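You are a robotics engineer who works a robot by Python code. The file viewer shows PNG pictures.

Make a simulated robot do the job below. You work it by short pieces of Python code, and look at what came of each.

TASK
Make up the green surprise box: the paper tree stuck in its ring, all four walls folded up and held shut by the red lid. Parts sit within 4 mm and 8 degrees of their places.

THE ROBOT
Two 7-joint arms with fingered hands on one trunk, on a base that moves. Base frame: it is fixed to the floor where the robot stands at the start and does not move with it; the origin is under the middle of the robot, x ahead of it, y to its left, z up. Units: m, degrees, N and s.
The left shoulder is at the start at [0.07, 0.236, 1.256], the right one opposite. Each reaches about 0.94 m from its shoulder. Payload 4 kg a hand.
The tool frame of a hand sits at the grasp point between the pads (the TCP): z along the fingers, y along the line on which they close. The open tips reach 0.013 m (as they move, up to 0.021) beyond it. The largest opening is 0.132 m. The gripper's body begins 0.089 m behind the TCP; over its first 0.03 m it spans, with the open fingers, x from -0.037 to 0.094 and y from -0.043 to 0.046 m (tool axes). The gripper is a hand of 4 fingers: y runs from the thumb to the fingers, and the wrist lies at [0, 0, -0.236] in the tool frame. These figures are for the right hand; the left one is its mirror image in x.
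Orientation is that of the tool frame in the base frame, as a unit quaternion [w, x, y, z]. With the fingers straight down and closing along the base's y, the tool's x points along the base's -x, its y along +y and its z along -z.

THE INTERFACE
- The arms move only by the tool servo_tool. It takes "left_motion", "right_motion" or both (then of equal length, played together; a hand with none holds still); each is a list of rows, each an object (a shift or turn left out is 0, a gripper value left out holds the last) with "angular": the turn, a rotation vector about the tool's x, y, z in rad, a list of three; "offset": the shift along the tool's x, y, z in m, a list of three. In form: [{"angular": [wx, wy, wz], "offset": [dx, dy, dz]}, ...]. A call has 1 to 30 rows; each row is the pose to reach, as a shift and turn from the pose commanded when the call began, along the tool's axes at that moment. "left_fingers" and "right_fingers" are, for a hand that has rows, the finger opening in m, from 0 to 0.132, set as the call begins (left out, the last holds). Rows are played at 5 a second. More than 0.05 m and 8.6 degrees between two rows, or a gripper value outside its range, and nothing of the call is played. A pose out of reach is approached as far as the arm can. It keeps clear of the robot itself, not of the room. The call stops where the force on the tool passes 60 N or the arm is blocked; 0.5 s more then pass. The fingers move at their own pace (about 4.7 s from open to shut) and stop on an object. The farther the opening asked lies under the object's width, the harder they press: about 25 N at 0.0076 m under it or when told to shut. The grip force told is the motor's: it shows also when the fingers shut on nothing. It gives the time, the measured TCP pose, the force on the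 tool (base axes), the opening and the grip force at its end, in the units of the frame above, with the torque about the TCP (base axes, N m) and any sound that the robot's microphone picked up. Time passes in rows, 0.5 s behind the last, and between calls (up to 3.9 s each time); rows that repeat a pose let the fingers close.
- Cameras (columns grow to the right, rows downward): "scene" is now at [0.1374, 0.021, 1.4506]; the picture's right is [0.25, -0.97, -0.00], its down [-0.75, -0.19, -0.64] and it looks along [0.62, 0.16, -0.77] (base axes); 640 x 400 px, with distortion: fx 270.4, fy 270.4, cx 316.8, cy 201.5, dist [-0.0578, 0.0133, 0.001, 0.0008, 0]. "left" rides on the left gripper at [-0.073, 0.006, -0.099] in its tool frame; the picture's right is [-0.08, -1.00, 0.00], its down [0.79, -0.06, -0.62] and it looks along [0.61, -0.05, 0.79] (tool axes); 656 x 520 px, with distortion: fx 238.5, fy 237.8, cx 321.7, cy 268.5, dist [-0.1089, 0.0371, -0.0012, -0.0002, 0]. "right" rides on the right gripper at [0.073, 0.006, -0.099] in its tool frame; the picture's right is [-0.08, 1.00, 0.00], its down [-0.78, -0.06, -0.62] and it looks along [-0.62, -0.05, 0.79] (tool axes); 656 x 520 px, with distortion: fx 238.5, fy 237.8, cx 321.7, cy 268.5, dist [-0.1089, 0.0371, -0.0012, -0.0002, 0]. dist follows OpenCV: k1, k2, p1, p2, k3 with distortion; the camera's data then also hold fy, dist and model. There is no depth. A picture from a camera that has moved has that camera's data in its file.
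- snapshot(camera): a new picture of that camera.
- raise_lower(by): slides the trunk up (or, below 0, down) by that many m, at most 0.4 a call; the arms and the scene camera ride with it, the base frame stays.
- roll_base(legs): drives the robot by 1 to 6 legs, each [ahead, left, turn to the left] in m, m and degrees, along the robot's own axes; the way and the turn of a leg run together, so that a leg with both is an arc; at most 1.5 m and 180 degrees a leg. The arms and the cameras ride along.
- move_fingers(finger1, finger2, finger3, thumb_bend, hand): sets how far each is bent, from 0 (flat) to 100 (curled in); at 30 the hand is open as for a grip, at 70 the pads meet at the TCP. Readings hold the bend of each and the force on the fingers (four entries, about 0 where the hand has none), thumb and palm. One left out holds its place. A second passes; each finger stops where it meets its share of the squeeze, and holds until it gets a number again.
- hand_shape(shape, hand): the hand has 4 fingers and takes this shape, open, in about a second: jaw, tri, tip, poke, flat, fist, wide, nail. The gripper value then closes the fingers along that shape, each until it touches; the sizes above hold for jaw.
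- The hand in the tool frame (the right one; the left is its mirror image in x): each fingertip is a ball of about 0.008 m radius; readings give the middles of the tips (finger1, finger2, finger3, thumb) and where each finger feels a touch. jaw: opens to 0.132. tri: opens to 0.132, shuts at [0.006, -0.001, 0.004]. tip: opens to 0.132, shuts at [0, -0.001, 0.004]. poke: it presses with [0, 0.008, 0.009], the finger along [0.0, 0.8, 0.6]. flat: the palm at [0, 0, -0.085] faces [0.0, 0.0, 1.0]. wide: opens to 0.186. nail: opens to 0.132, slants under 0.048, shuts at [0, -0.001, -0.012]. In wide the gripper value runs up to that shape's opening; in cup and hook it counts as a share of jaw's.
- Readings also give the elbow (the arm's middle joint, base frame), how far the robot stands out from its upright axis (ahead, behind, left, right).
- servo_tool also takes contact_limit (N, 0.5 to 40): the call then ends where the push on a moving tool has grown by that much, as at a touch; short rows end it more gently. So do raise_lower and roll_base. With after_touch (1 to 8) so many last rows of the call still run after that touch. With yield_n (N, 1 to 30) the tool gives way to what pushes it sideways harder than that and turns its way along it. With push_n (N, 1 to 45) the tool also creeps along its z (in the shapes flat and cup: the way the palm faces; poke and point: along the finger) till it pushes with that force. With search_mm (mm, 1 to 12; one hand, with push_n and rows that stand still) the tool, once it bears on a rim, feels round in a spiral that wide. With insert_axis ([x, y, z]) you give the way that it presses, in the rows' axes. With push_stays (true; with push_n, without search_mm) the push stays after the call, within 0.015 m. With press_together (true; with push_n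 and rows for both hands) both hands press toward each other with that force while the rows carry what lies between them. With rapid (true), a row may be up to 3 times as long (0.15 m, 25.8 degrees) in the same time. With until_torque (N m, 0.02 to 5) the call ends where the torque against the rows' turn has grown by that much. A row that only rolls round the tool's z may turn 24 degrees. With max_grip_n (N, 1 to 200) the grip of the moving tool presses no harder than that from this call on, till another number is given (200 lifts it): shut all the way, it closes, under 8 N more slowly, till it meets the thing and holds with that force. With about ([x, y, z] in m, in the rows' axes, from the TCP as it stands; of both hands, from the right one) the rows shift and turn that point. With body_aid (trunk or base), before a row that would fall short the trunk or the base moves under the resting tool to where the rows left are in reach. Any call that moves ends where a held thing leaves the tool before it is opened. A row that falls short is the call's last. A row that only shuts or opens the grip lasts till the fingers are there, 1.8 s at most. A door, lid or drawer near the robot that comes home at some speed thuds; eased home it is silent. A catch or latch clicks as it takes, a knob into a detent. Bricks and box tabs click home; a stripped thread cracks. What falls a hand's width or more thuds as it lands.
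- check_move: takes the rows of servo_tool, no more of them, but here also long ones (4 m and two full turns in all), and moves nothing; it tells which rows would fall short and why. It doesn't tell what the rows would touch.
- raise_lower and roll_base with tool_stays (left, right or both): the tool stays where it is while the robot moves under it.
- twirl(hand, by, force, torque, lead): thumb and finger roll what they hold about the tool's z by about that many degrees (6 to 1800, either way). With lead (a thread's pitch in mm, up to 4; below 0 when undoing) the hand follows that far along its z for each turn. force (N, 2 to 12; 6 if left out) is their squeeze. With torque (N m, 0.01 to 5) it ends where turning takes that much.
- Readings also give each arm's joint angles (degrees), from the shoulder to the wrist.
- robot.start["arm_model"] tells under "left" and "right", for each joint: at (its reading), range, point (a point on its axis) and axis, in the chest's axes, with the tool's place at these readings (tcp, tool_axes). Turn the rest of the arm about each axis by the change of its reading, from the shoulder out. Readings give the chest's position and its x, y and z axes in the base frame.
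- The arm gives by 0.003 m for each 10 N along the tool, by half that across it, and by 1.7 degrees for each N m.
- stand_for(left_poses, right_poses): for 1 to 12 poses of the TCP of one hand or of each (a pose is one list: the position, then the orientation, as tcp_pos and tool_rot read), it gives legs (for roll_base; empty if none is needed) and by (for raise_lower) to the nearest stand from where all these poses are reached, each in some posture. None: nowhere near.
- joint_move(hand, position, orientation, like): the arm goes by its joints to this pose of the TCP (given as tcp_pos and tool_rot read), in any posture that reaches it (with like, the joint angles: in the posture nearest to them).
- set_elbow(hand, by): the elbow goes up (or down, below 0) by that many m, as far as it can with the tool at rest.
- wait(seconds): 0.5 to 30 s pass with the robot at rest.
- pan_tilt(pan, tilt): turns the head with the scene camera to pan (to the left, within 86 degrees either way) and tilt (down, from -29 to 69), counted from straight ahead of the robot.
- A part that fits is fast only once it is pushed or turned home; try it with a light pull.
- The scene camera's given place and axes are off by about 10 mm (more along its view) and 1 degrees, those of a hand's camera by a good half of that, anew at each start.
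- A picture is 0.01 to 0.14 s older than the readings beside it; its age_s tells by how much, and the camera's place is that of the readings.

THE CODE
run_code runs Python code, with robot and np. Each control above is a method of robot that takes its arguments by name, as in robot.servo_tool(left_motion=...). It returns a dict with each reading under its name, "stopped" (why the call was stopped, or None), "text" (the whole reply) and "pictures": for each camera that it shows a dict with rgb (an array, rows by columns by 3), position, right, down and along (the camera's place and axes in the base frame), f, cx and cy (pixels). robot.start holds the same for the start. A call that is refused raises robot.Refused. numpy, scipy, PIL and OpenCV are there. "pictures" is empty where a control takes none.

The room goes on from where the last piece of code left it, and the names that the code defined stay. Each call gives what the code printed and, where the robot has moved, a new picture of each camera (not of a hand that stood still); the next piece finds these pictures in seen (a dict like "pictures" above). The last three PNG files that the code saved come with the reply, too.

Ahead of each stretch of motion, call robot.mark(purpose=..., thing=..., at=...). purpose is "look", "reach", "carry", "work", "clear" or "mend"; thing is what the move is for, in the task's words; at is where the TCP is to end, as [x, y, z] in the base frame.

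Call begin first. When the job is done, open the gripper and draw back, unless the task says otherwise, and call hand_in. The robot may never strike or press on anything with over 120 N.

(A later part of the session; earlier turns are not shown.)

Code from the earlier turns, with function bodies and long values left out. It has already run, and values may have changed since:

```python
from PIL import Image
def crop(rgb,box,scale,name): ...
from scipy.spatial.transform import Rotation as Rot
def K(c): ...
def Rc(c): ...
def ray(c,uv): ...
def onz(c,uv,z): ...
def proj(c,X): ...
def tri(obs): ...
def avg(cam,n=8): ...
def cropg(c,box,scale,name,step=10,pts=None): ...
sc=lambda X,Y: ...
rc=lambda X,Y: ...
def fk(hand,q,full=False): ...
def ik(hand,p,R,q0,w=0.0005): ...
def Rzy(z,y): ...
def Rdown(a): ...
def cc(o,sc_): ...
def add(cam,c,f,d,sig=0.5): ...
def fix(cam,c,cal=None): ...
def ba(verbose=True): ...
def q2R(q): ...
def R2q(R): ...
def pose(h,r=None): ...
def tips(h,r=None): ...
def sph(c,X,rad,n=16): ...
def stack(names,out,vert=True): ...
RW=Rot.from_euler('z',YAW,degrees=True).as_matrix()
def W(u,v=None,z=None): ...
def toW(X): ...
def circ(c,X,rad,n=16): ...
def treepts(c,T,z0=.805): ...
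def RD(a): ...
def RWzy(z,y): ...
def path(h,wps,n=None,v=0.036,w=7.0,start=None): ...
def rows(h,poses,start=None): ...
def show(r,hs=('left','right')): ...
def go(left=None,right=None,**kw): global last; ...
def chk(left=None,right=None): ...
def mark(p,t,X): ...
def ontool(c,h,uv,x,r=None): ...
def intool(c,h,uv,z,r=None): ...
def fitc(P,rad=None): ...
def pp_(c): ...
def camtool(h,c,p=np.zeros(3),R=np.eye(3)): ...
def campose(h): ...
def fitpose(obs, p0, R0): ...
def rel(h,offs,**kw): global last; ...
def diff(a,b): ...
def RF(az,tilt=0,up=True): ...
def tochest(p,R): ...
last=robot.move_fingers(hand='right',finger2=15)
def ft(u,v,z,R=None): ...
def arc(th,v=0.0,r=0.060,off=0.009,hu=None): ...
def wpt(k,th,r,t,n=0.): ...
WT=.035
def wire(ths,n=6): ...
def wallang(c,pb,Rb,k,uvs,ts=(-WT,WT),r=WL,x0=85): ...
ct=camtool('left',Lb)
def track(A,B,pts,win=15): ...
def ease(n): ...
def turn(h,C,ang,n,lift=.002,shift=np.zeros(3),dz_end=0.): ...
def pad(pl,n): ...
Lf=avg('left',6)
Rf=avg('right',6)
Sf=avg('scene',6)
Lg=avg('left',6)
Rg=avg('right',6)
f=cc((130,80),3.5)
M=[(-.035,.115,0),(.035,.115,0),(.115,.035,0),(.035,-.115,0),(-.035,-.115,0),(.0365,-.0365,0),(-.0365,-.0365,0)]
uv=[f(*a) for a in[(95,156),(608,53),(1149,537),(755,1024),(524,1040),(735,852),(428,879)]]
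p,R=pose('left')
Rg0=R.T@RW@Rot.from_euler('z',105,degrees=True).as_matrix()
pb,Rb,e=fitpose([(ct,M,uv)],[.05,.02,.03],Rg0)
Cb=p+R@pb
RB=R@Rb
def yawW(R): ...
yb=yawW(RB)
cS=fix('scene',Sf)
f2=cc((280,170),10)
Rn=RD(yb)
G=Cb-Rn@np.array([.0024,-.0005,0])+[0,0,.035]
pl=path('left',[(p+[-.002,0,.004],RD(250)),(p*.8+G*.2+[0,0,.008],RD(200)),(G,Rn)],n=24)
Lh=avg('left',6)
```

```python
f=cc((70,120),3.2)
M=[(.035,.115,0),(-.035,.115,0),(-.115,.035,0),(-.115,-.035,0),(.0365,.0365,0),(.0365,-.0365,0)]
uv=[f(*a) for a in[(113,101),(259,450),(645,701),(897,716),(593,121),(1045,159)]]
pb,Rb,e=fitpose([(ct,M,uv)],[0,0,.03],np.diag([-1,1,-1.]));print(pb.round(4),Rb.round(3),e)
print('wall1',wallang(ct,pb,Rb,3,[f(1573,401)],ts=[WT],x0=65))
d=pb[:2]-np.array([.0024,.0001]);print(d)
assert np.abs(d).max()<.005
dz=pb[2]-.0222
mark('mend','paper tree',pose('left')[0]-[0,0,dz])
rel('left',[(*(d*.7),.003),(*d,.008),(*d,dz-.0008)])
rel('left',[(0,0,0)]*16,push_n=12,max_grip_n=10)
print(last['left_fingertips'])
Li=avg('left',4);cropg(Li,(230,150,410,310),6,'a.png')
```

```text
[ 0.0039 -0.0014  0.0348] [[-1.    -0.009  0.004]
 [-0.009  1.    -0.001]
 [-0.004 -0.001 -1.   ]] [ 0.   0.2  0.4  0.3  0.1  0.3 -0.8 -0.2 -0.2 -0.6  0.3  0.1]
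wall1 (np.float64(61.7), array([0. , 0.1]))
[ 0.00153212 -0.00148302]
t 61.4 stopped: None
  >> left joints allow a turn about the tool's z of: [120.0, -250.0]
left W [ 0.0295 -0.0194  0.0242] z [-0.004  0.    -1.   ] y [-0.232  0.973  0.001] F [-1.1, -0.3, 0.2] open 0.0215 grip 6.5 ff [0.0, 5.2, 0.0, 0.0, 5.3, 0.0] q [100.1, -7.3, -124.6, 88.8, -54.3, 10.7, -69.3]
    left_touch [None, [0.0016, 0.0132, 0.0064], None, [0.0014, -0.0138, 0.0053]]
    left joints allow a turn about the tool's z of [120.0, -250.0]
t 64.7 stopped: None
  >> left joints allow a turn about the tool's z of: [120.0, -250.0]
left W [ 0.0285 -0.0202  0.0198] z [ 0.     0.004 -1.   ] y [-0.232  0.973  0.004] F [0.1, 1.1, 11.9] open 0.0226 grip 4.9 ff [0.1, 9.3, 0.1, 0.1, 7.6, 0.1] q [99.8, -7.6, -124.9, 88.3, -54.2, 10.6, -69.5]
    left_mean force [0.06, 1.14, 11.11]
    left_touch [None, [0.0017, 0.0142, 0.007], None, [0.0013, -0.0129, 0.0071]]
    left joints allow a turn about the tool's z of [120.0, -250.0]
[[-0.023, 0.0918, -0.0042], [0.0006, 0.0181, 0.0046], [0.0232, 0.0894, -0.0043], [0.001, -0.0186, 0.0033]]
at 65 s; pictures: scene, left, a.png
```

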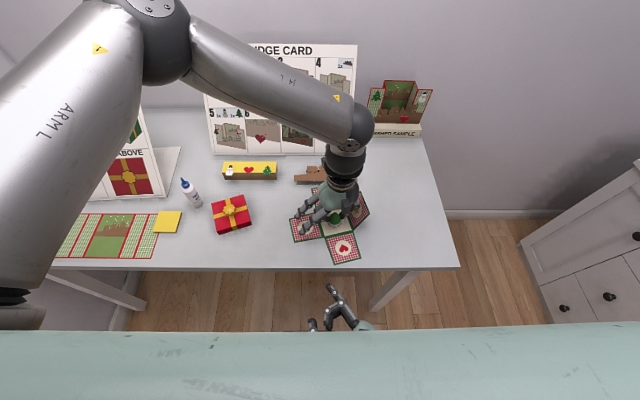

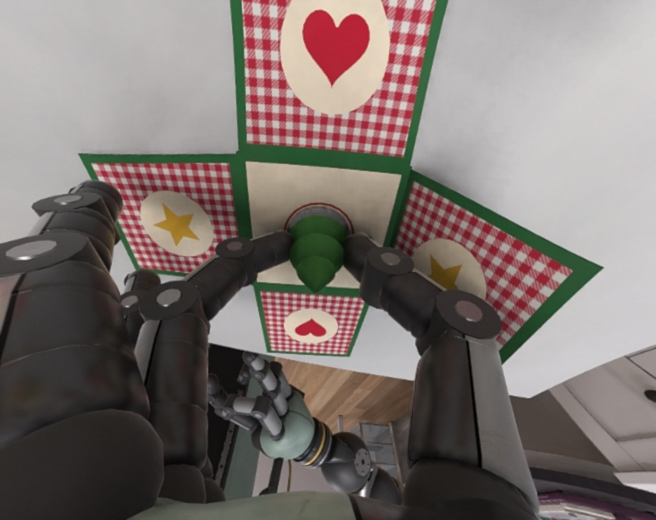

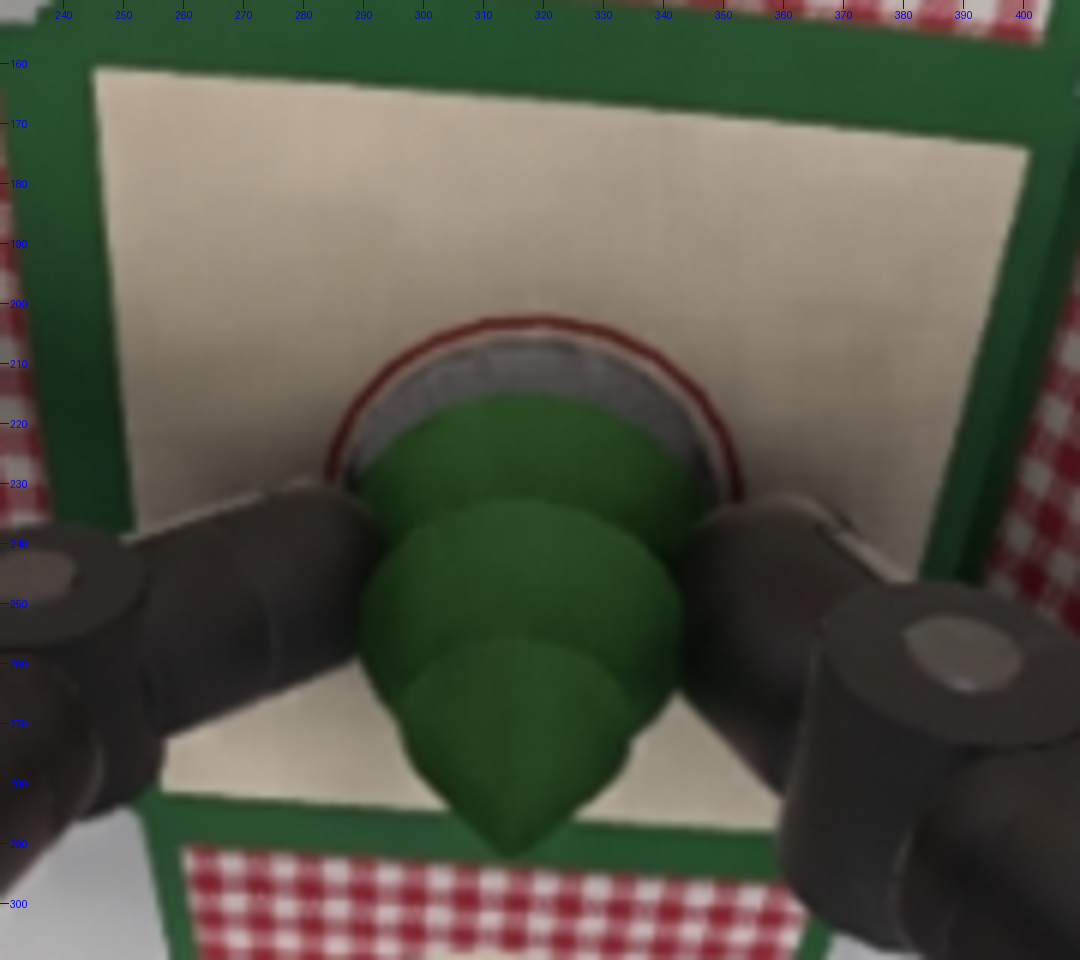

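```python
mark('work','paper tree',pose('left')[0]+[0,0,.012])
rel('left',[(0,0,-.003),(0,0,-.007),(0,0,-.012),(0,0,-.016)])
Lj=avg('left',4);Rj=avg('right',4)
cropg(diff(Lj,Li),(60,0,620,400),1.8,'t1.png',step=50);cropg(Rj,(486,60,656,240),4,'t2.png');stack(['t1.png','t2.png'],'a.png',False)
```

```text
t 66.0 stopped: None
  >> left joints allow a turn about the tool's z of: [120.0, -250.0]
left W [ 0.0271 -0.0208  0.032 ] z [-0.002  0.002 -1.   ] y [-0.232  0.973  0.002] F [0.4, -0.1, 0.9] open 0.0205 grip 10.2 ff [0.0, 8.4, 0.1, 0.0, 8.5, 0.0] q [101.0, -7.0, -123.9, 89.6, -54.9, 11.1, -69.0]
    left_touch [None, [0.0007, 0.0126, 0.0057], None, [0.0007, -0.0126, 0.0056]]
    left joints allow a turn about the tool's z of [120.0, -250.0]
at 66 s; pictures: scene, left, a.png
```

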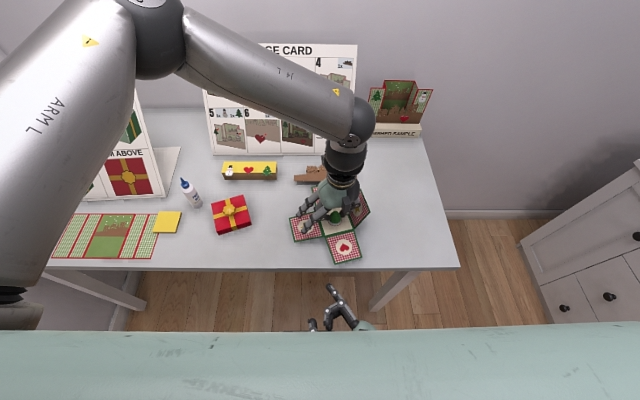

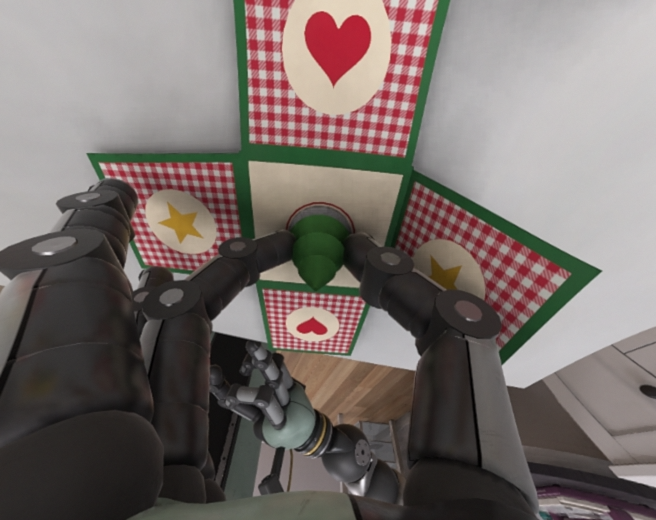

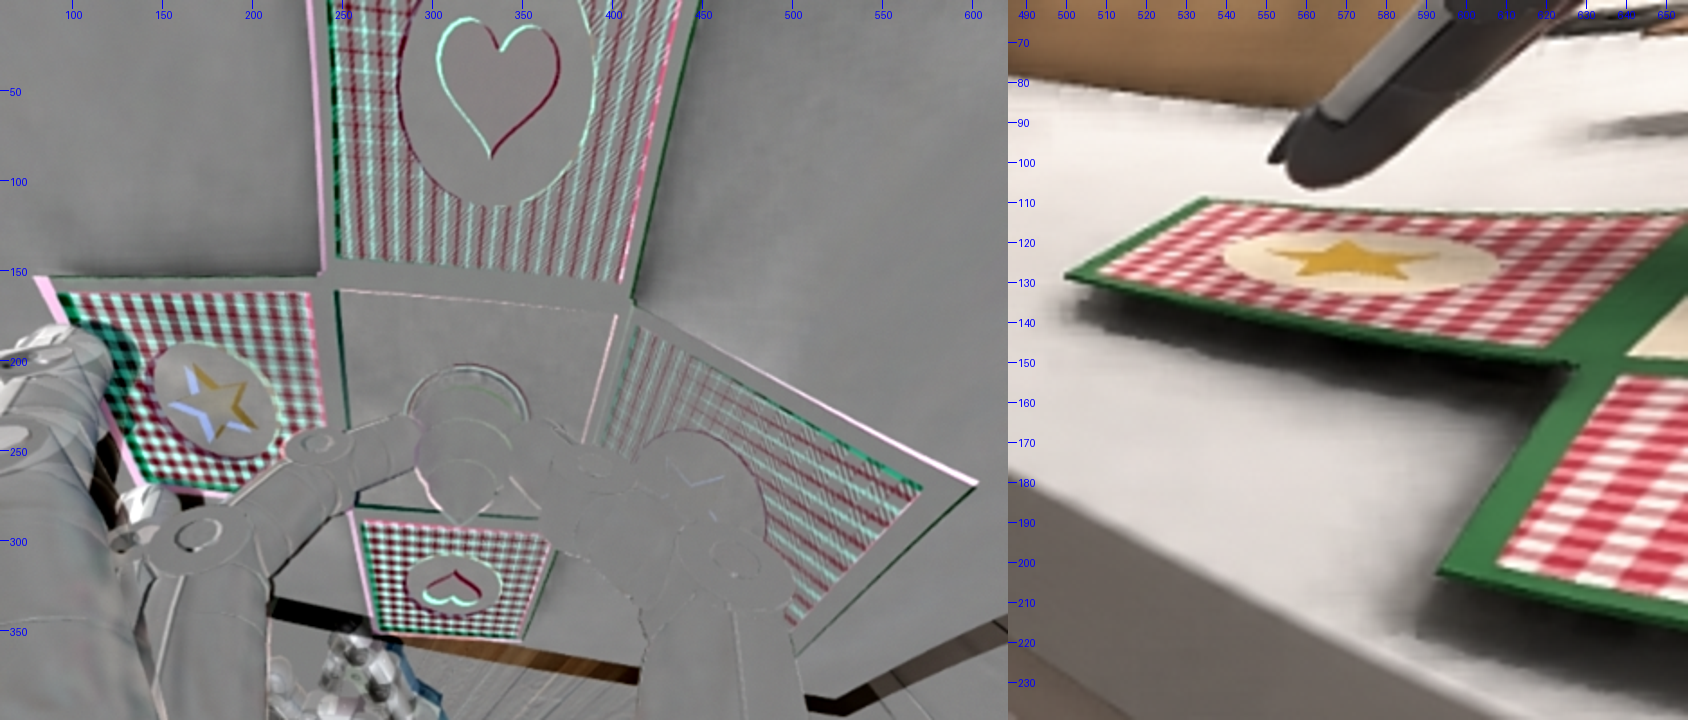

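```python
BT=np.array([.0022,-.0003,0])
def holdpose(a,z,c=(-0.0285,0.)):
    R=RD(a);return (W(c[0],c[1],z)-R@BT,R)
mark('carry','green surprise box',holdpose(90,.0225)[0])
pl=path('left',[holdpose(97,.036,(0,-.01)),holdpose(90.5,.033)],n=6)+[holdpose(90.5,.028),holdpose(90.5,.0245),holdpose(90.5,.023)]
go(left=pl)
rel('left',[(0,0,0)]*3,push_n=2.5,push_stays=True)
Lk=avg('left',4)
Mref=[(.035,.115,0),(-.115,.035,0),(-.115,-.035,0),(.0365,.0365,0),(.0365,-.0365,0),(-.0365,.0365,0)]
cropg(Lk,(70,130,620,370),3,'a.png',step=20)
```

```text
t 68.0 stopped: None
  >> left joints allow a turn about the tool's z of: [110.0, -260.0]
left W [-0.0248  0.0011  0.0241] z [-0.002  0.002 -1.   ] y [-0.005  1.     0.002] F [0.9, -0.2, 0.0] open 0.0206 grip 10.1 ff [0.0, 9.2, 0.1, 0.1, 9.1, 0.1] q [102.1, -4.7, -124.9, 102.0, -52.6, 4.8, -74.5]
    left_touch [None, [0.0011, 0.0132, 0.0051], None, [0.0006, -0.0134, 0.0059]]
    left joints allow a turn about the tool's z of [110.0, -260.0]
t 68.8 stopped: None
  >> left joints allow a turn about the tool's z of: [110.0, -260.0]
left W [-0.0255  0.0011  0.022 ] z [-0.002  0.002 -1.   ] y [-0.005  1.     0.002] F [0.6, -1.2, 1.3] open 0.0206 grip 9.8 ff [0.0, 9.5, 0.1, 0.0, 9.7, 0.0] q [102.0, -4.7, -124.9, 102.0, -52.6, 4.7, -74.5]
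    left_mean force [0.22, 0.14, 0.89]
    left_still pressing with 2.5
    left_touch [None, [0.0005, 0.0133, 0.0057], None, [0.0008, -0.013, 0.0052]]
    left joints allow a turn about the tool's z of [110.0, -260.0]
at 69 s; pictures: scene, left, a.png
```

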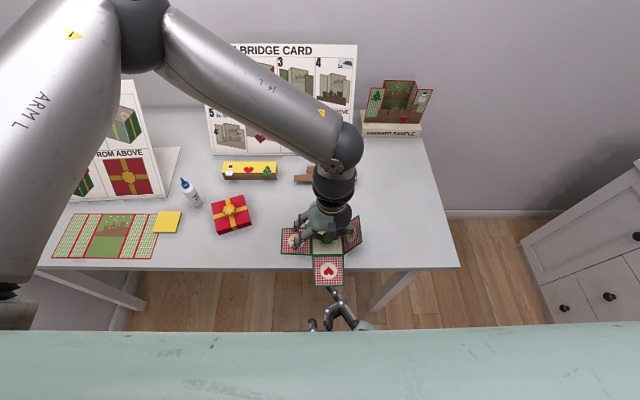

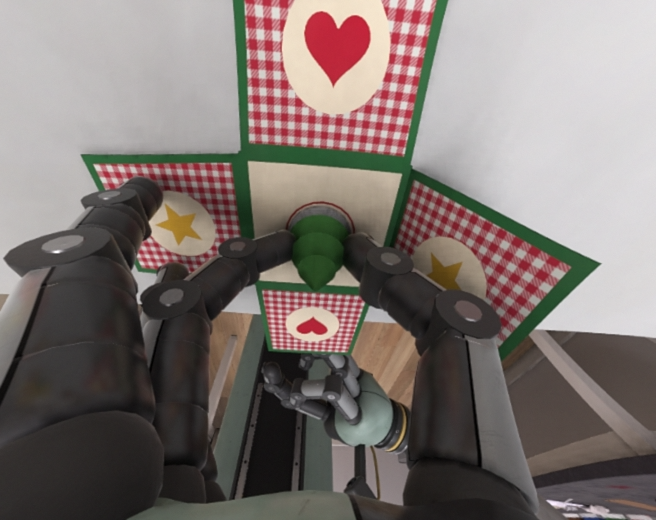

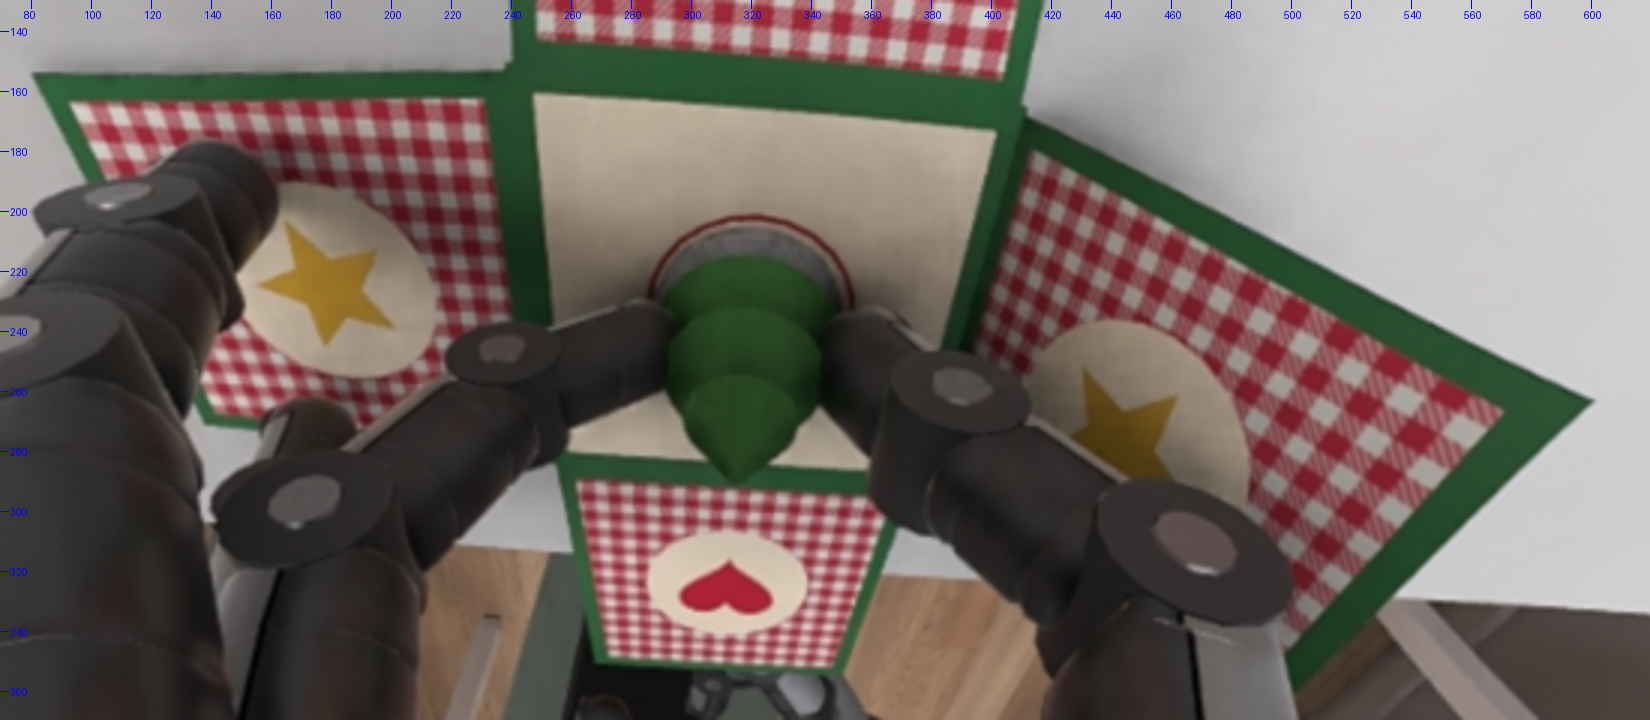

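```python
f=cc((70,130),3)
Mref=[(.035,.115,0),(-.035,.115,0),(-.115,.035,0),(-.115,-.035,0),(.0365,.0365,0),(.0365,-.0365,0)]
uvref=[f(*a) for a in[(30,73),(204,424),(595,662),(842,676),(532,92),(997,130)]]
pb,Rb,e=fitpose([(ct,Mref,uvref)],[0,0,.02],np.diag([-1,1,-1.]));print(pb.round(4),Rb.round(3),e)
print('wall1',wallang(ct,pb,Rb,3,[f(1597,401)],ts=[WT],x0=65))
p,R=pose('left');cu=(toW(p+R@pb)+toW(campose('left')[0]+R@pb))/2;print(cu)
HU=cu[0]-.04
def foldpath(top,v=0.,hold=3):
    return [ft(HU-.061,v,-0.015)]+[arc(t,v) for t in (2,12,25,39,53,67,81,94,top-9,top-3,top)]+[arc(top,v)]*hold
def backpath(top,v=0.):
    return [arc(t,v) for t in (top-4,top-14,top-28,top-43,top-58)]+[arc(40,v,r=.064),arc(20,v,r=.068),ft(HU-.068,v,-0.008),ft(HU-.067,v,-0.02)]
mark('work','second wall',arc(114)[0])
go(right=foldpath(114,cu[1]));show(last,['left'])
Ll=avg('left',3)
mark('clear','second wall',ft(HU-.067,0,-0.02)[0])
go(right=backpath(114,cu[1]))
Lm=avg('left',3)
cropg(Ll,(200,180,440,450),3.5,'t1.png',step=20);cropg(Lm,(200,180,440,450),3.5,'t2.png',step=20);stack(['t1.png','t2.png'],'a.png',False)
```

```text
[ 0.0026 -0.0007  0.0222] [[-1.    -0.008  0.002]
 [-0.008  1.    -0.01 ]
 [-0.002 -0.01  -1.   ]] [ 0.2 -0.1  0.1  0.2  0.1  0.5 -0.4 -0.6 -0.4 -0.3  0.3  0.2]
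wall1 (np.float64(61.5), array([-0.8, -1.2]))
[-0.02769942  0.00106602  0.00007778]
t 71.9 stopped: None
  >> right joints allow a turn about the tool's z of: [60.0, -290.0]
right W [-0.1309  0.0407  0.0571] z [ 0.408  0.896 -0.178] y [ 0.91  -0.415 -0.003] F [-0.9, 0.0, 0.4] open 0.0271 grip 0.3 ff [0.0, 0.1, 0.1, 0.0, 0.1, 0.0] q [5.3, 61.1, -75.4, 126.0, 12.3, 8.3, 112.9]
    right_mean force [-0.18, 0.18, 0.26]
    right joints allow a turn about the tool's z of [60.0, -290.0]
t 71.9 stopped: None
  >> right joints allow a turn about the tool's z of: [60.0, -290.0]
left W [-0.0255  0.0013  0.022 ] z [-0.002  0.002 -1.   ] y [-0.005  1.     0.002] F [0.2, 0.0, 1.8] open 0.0209 grip 10.2 ff [0.1, 9.7, 0.0, 0.0, 9.8, 0.1] q [102.0, -4.7, -124.9, 102.1, -52.6, 4.6, -74.4]
    left_mean force [0.01, -0.46, 2.09]
    left_still pressing with 2.5
    left_touch [None, [0.0011, 0.0129, 0.0063], None, [0.0014, -0.0134, 0.0059]]
t 74.1 stopped: None
  >> right joints allow a turn about the tool's z of: [70.0, -280.0]
right W [-0.2149  0.0445 -0.0202] z [ 0.419  0.892 -0.169] y [ 0.906 -0.424  0.004] F [0.3, 0.2, -0.3] open 0.0271 grip 0.1 ff [0.0, 0.0, 0.0, 0.0, 0.1, 0.0] q [-4.2, 55.2, -81.6, 114.1, 19.9, 18.8, 102.6]
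    right joints allow a turn about the tool's z of [70.0, -280.0]
at 74 s; pictures: scene, a.png
```

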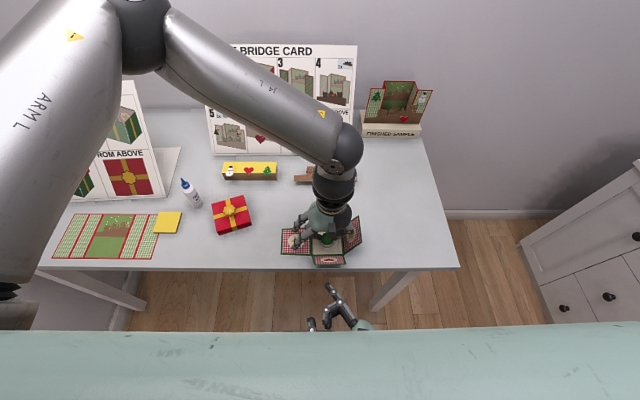

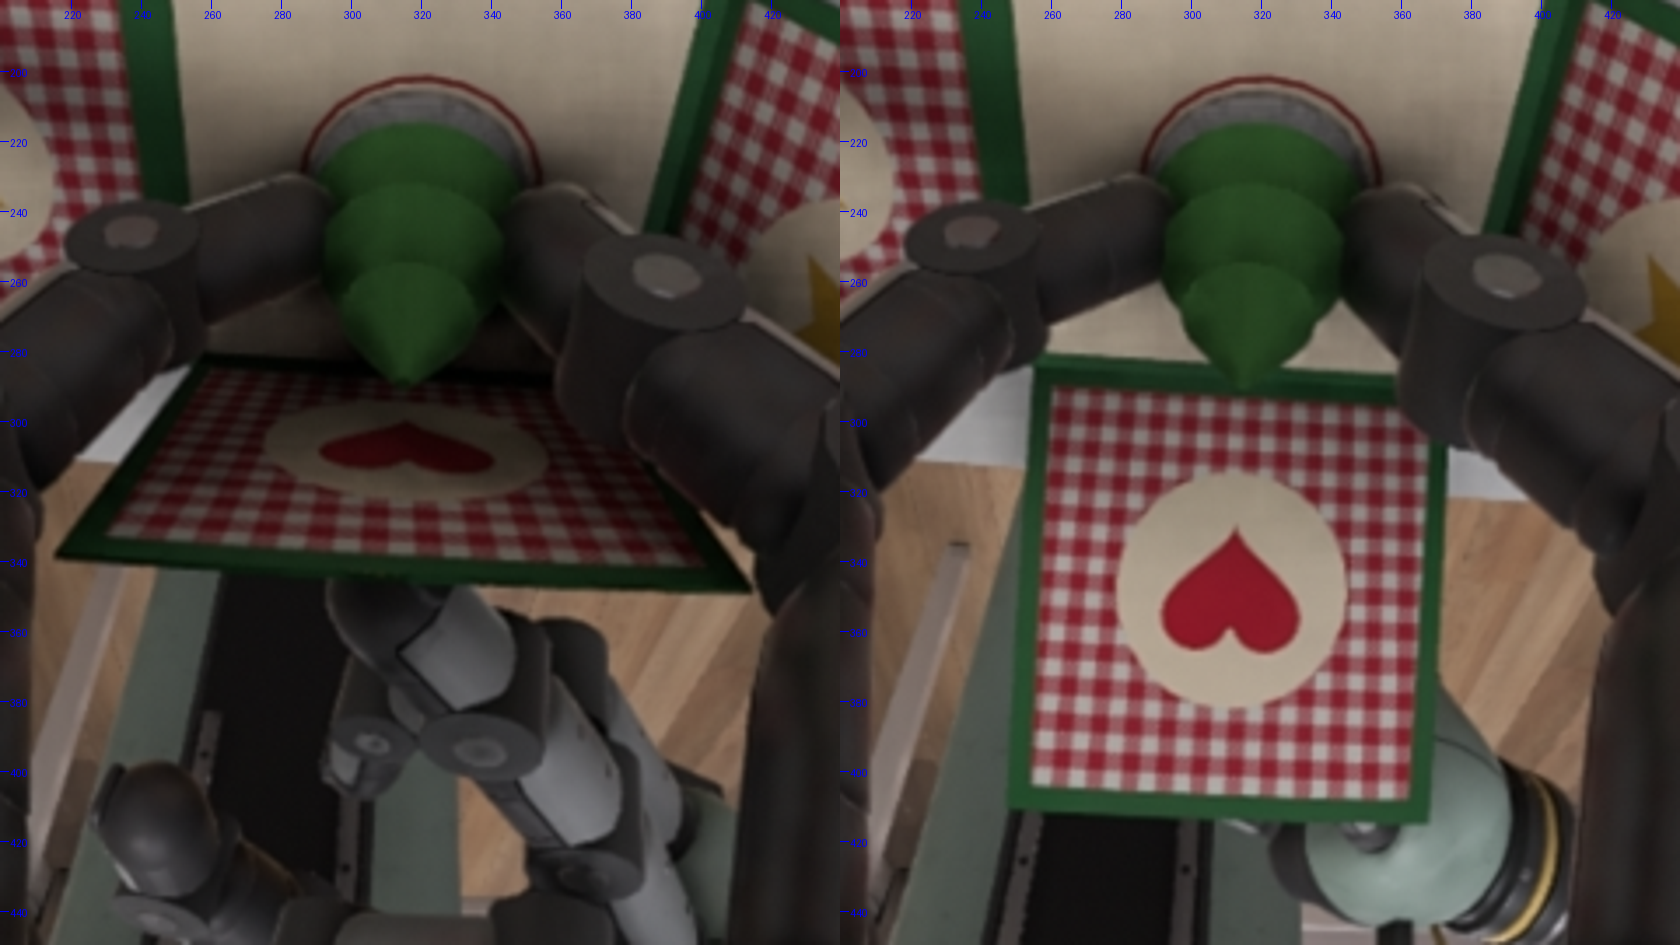

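```python
f=cc((200,180),3.5)
print(wallang(ct,pb,Rb,2,[f(52,557),f(755,593)],x0=110),wallang(ct,pb,Rb,2,[f(1006-840,809),f(1429-840,825)],x0=55))
Rm_=avg('right',4);Sm=avg('scene',6)
p,R=pose('left');Cb=p+R@pb;RB=R@Rb
c=camtool('right',Rm_,*pose('right'));cropg(c,(440,60,656,260),4,'t1.png',pts=proj(c,Cb+wire([0,0,55,61.5])@RB.T))
c=fix('scene',Sm);cropg(c,(275,205,370,275),11,'t2.png',pts=proj(c,Cb+wire([0,0,55,61.5],2)@RB.T));stack(['t1.png','t2.png'],'a.png',False)
```

```text
(np.float64(117.1), array([ 1.8,  0.8,  0.7, -0.8])) (np.float64(54.9), array([ 0.6,  0.6,  0.3, -0.4]))
at 74 s; pictures: a.png
```

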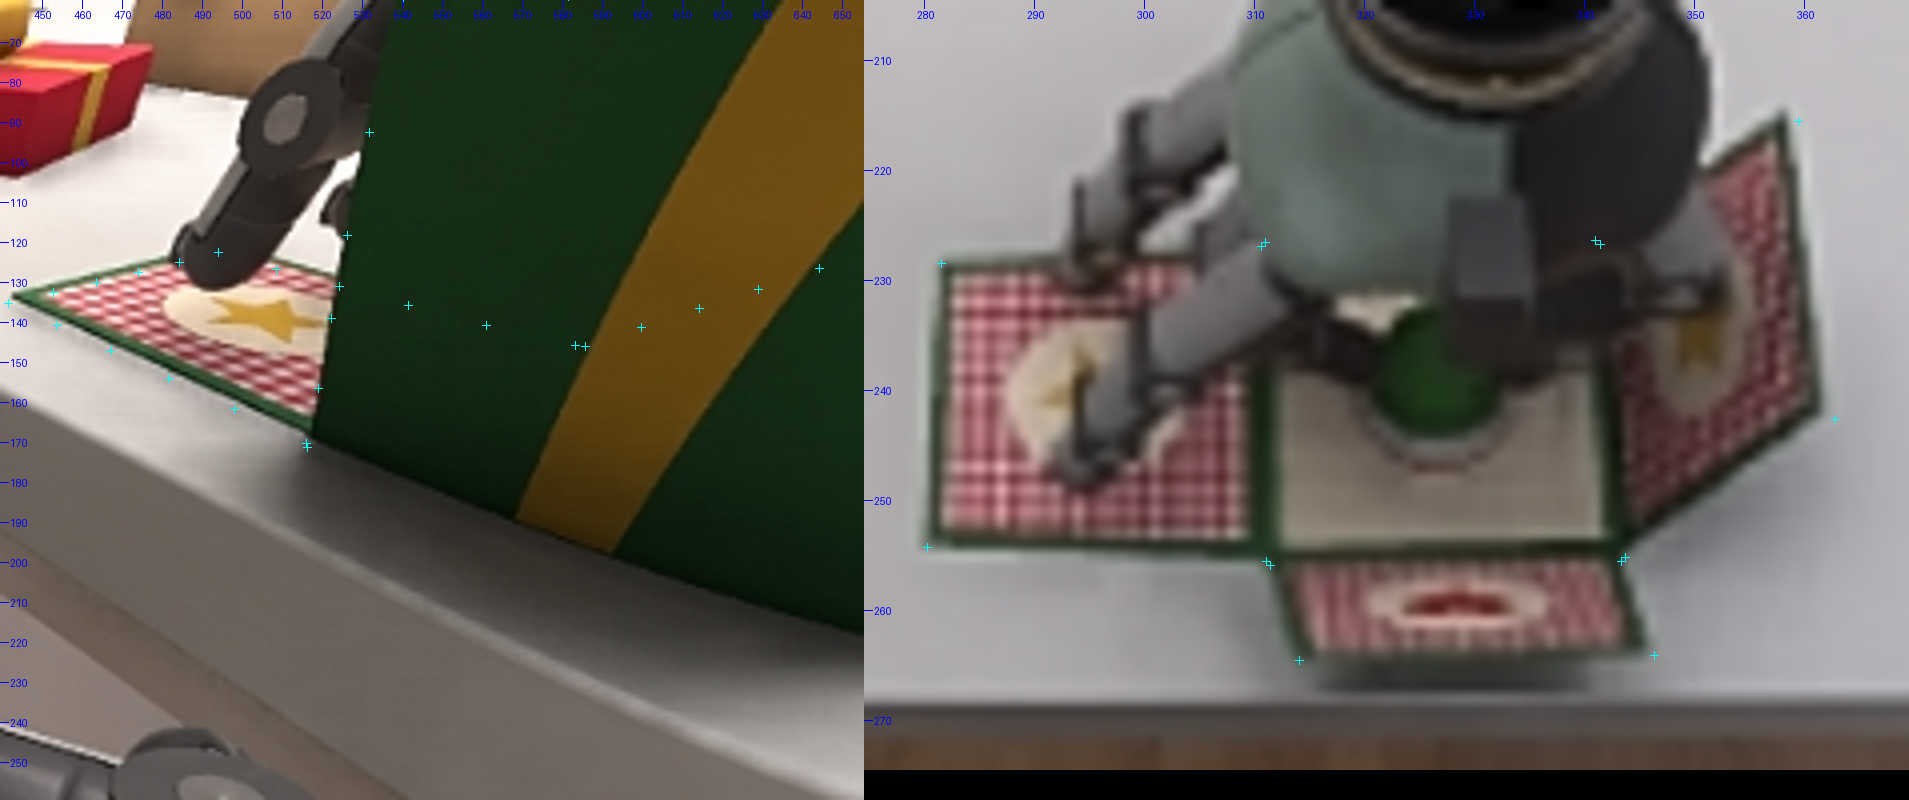

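```python
L=[holdpose(90.5,.026),holdpose(90.5,.032)]+[holdpose(90.5+179.3*t,.034) for t in ease(24)]+[holdpose(269.8,.030),holdpose(269.8,.026),holdpose(269.8,.0238)]
chk(left=L)
mark('carry','green surprise box',L[-1][0])
go(left=L)
Ln=avg('left',4);cropg(diff(Ln,Lm),(60,0,620,440),2,'a.png',step=50)
```

```text
every row is in reach
left fingertips at the last pose, as now bent (base frame): [[0.626, -0.151, 0.819], [0.633, -0.087, 0.818], [0.671, -0.14, 0.819], [0.624, -0.052, 0.82]]
t 80.2 stopped: None
  >> left joints allow a turn about the tool's z of: [270.0, -70.0]
left W [-0.0303 -0.0003  0.0225] z [ 0.003 -0.004 -1.   ] y [-0.006 -1.     0.004] F [-0.5, -0.3, 0.2] open 0.0207 grip 10.0 ff [0.1, 9.4, 0.1, 0.1, 9.2, 0.0] q [88.5, 1.8, -109.5, 100.3, -70.7, -5.2, 98.3]
    left_touch [None, [0.001, 0.0121, 0.0054], None, [0.0009, -0.0127, 0.0051]]
    left joints allow a turn about the tool's z of [270.0, -70.0]
at 80 s; pictures: scene, left, a.png
```

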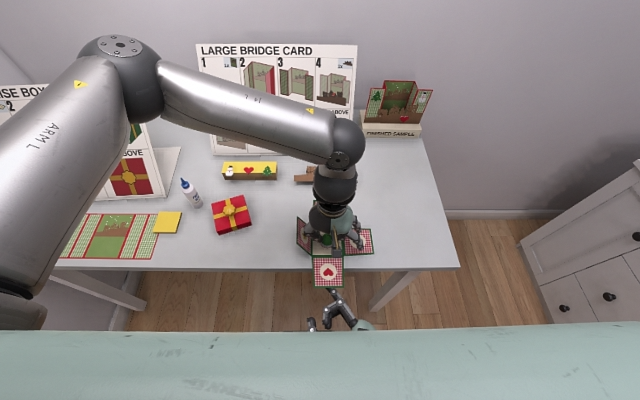

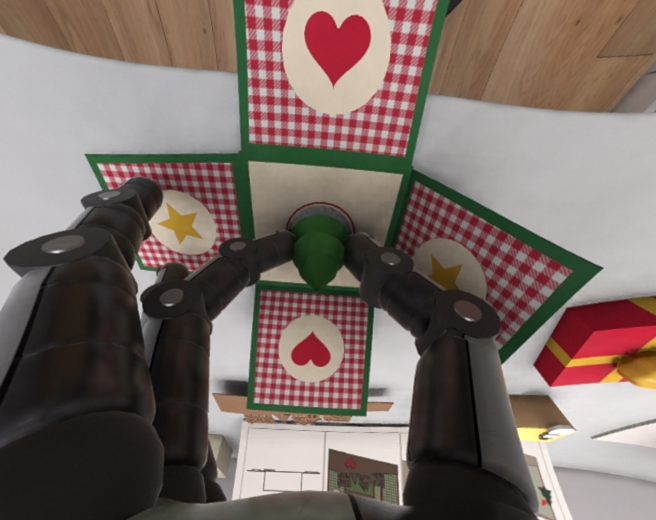

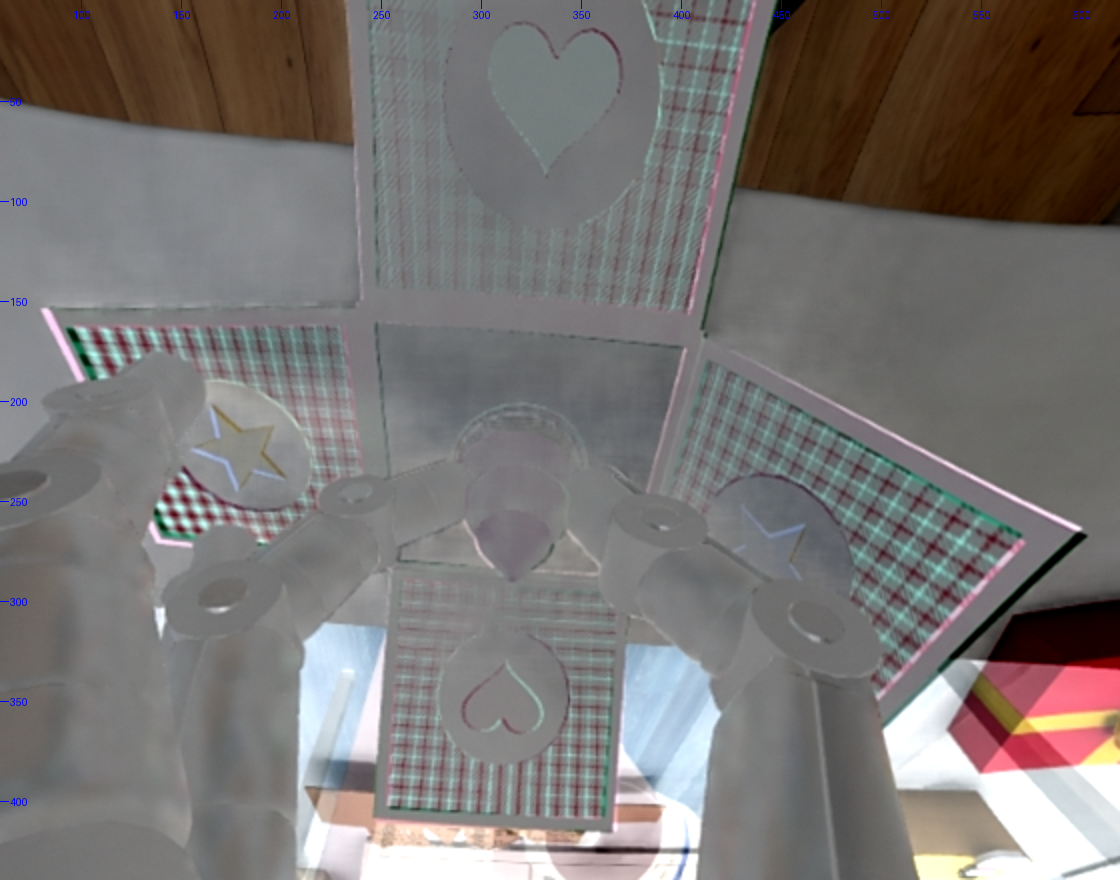

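```python
p,R=pose('left');cu=(toW(p+R@pb)+toW(campose('left')[0]+R@pb))/2;print(cu)
HU=cu[0]-.04;v=cu[1]
rr=lambda t:float(np.interp(t,[0,80],[.058,.051]))
top=108
pl=[ft(HU-.060,v,-0.015)]+[arc(t,v,rr(t)) for t in (2,12,25,39,53,67,81,93,top-7,top-2,top)]+[arc(top,v,rr(top))]*5
txt=robot.check_move(right_motion=rows('right',pl))['text'];print(txt)
assert 'every row is in reach' in txt
mark('work','third wall',pl[-1][0])
rel('left',[(0,0,0)]*2,push_n=2.5,push_stays=True)
go(right=pl);show(last,['left'])
Lo=avg('left',3)
mark('clear','third wall',ft(HU-.067,0,-0.02)[0])
go(right=[arc(t,v,rr(t)) for t in (top-4,top-14,top-28,top-43,top-58)]+[arc(36,v,r=.062),arc(18,v,r=.068),ft(HU-.068,v,-0.008),ft(HU-.067,v,-0.02)])
Lp=avg('left',3)
cropg(Lo,(130,0,560,400),2,'t1.png',step=20);cropg(Lp,(130,0,560,400),2,'t2.png',step=20);stack(['t1.png','t2.png'],'a.png',False)
```

```text
[-0.02648432  0.00165714  0.00030067]
every row is in reach
right fingertips at the last pose, as now bent (base frame): [[0.518, -0.088, 0.879], [0.6, -0.076, 0.851], [0.516, -0.096, 0.834], [0.514, -0.056, 0.851]]
t 80.9 stopped: None
  >> left joints allow a turn about the tool's z of: [270.0, -70.0]
left W [-0.0292  0.0012  0.0238] z [ 0.003 -0.006 -1.   ] y [-0.006 -1.     0.006] F [0.3, 0.3, 1.4] open 0.0208 grip 10.0 ff [0.0, 9.8, 0.1, 0.0, 9.7, 0.0] q [88.4, 1.8, -109.6, 100.2, -70.6, -5.3, 98.2]
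    left_mean force [-0.23, 0.13, 0.35]
    left_still pressing with 2.5
    left_touch [None, [0.0008, 0.0121, 0.0062], None, [0.0003, -0.014, 0.0043]]
    left joints allow a turn about the tool's z of [270.0, -70.0]
t 84.4 stopped: None
  >> right joints allow a turn about the tool's z of: [60.0, -290.0]
right W [-0.1399  0.0407  0.0512] z [ 0.417  0.892 -0.174] y [ 0.906 -0.424 -0.004] F [-0.2, 0.7, 0.0] open 0.0271 grip 0.2 ff [0.1, 0.1, 0.1, 0.0, 0.1, 0.0] q [3.8, 60.7, -76.2, 125.3, 13.8, 9.1, 111.4]
    right_mean force [0.14, -0.31, 0.2]
    right joints allow a turn about the tool's z of [60.0, -290.0]
t 84.4 stopped: None
  >> right joints allow a turn about the tool's z of: [60.0, -290.0]
left W [-0.0292  0.001   0.0236] z [ 0.003 -0.006 -1.   ] y [-0.006 -1.     0.006] F [0.1, 0.3, 2.3] open 0.0209 grip 9.4 ff [0.0, 9.8, 0.1, 0.1, 9.8, 0.1] q [88.4, 1.8, -109.6, 100.2, -70.6, -5.4, 98.2]
    left_mean force [0.28, -0.13, 2.26]
    left_still pressing with 2.5
    left_touch [None, [0.0012, 0.0115, 0.0054], None, [0.0011, -0.0139, 0.005]]
t 86.7 stopped: None
  >> right joints allow a turn about the tool's z of: [70.0, -280.0]
right W [-0.2142  0.0441 -0.0221] z [ 0.418  0.892 -0.169] y [ 0.906 -0.424  0.   ] F [-0.2, 0.2, -0.5] open 0.0271 grip 0.2 ff [0.0, 0.0, 0.0, 0.0, 0.1, 0.1] q [-4.0, 55.2, -81.8, 113.9, 20.0, 18.9, 102.8]
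    right joints allow a turn about the tool's z of [70.0, -280.0]
at 87 s; pictures: scene, a.png
```

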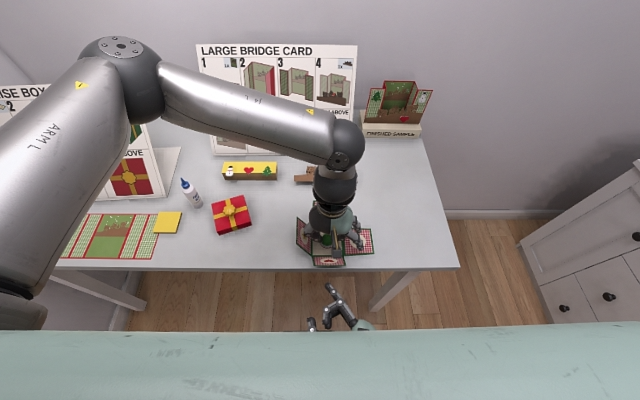

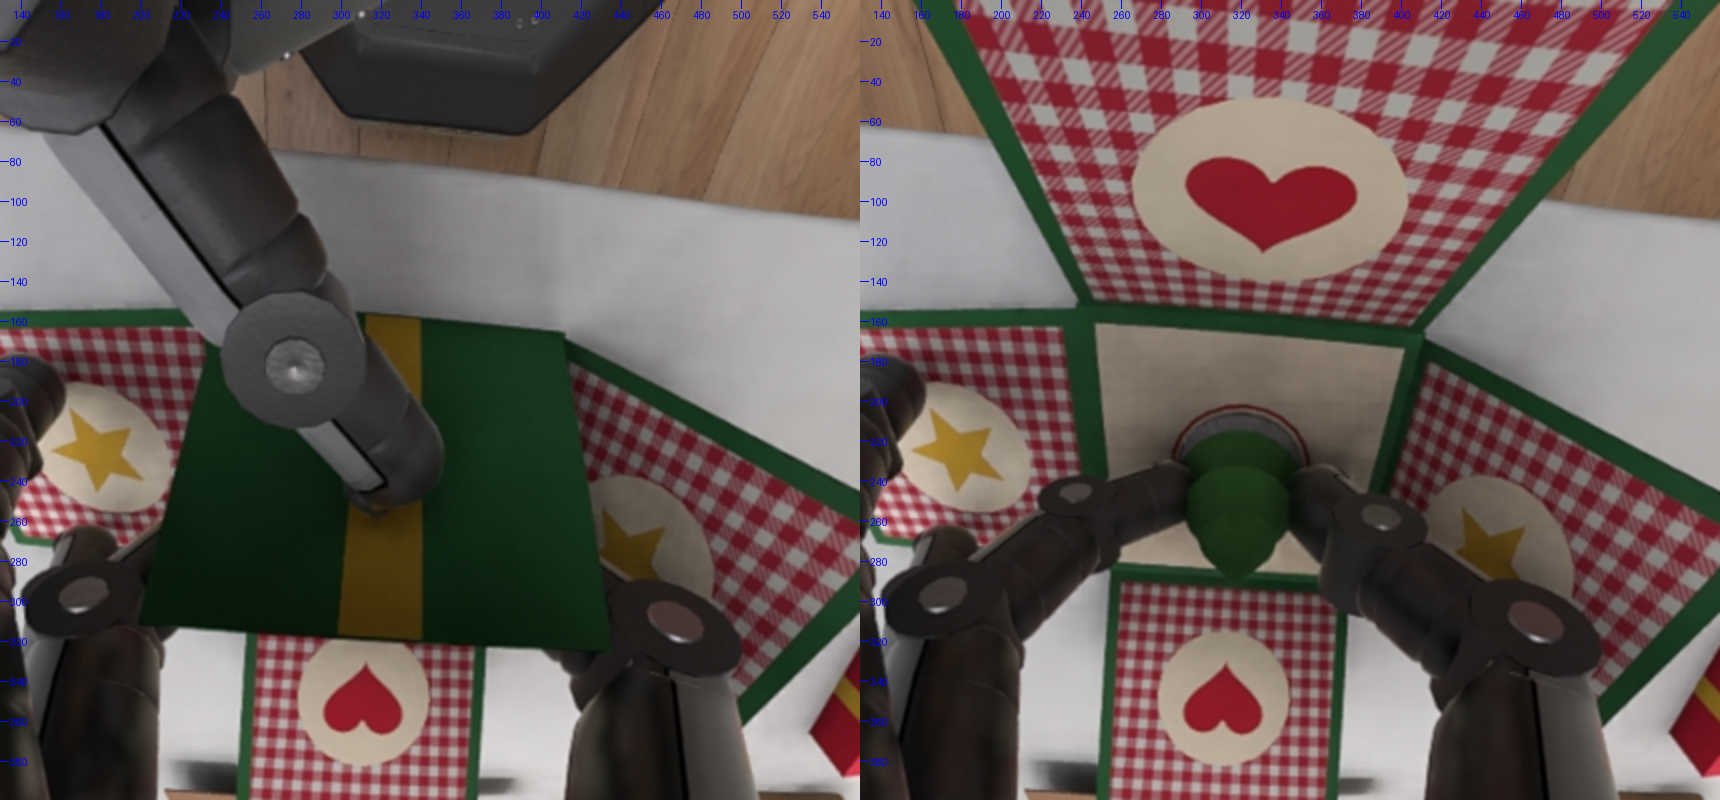

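```python
f=cc((130,0),2);print('pushed',wallang(ct,pb,Rb,0,[f(612,653),f(137,624)],x0=110))
L=[holdpose(269.8,.028),holdpose(269.8,.033)]+[holdpose(269.8-89.3*t,.035) for t in ease(13)]+[holdpose(180.5,.030),holdpose(180.5,.026),holdpose(180.5,.0232)]
mark('carry','green surprise box',L[-1][0])
go(left=L)
Lq=avg('left',4);Sq=avg('scene',6);Rq=avg('right',4);stq=last
cropg(diff(Lq,Lp),(60,0,620,440),1.7,'t1.png',step=50);cropg(Sq,(280,205,375,295),8.3,'t2.png');stack(['t1.png','t2.png'],'a.png',False)
Image.fromarray(Rq['rgb']).save('b.png')
```

```text
pushed (np.float64(112.7), array([ 1.1, -3. ,  3.7, -0. ]))
t 90.5 stopped: None
  >> left joints allow a turn about the tool's z of: [180.0, -160.0]
left W [-0.0302  0.0021  0.0223] z [-0.001  0.002 -1.   ] y [-1.    -0.015  0.001] F [0.6, 0.4, 2.9] open 0.0209 grip 10.0 ff [0.1, 10.2, 0.1, 0.1, 10.8, 0.0] q [97.3, -2.3, -119.7, 101.6, -59.4, 1.3, 13.9]
    left_touch [None, [0.0008, 0.0119, 0.0063], None, [0.0015, -0.0138, 0.0051]]
    left joints allow a turn about the tool's z of [180.0, -160.0]
at 90 s; pictures: scene, left, a.png, b.png
```

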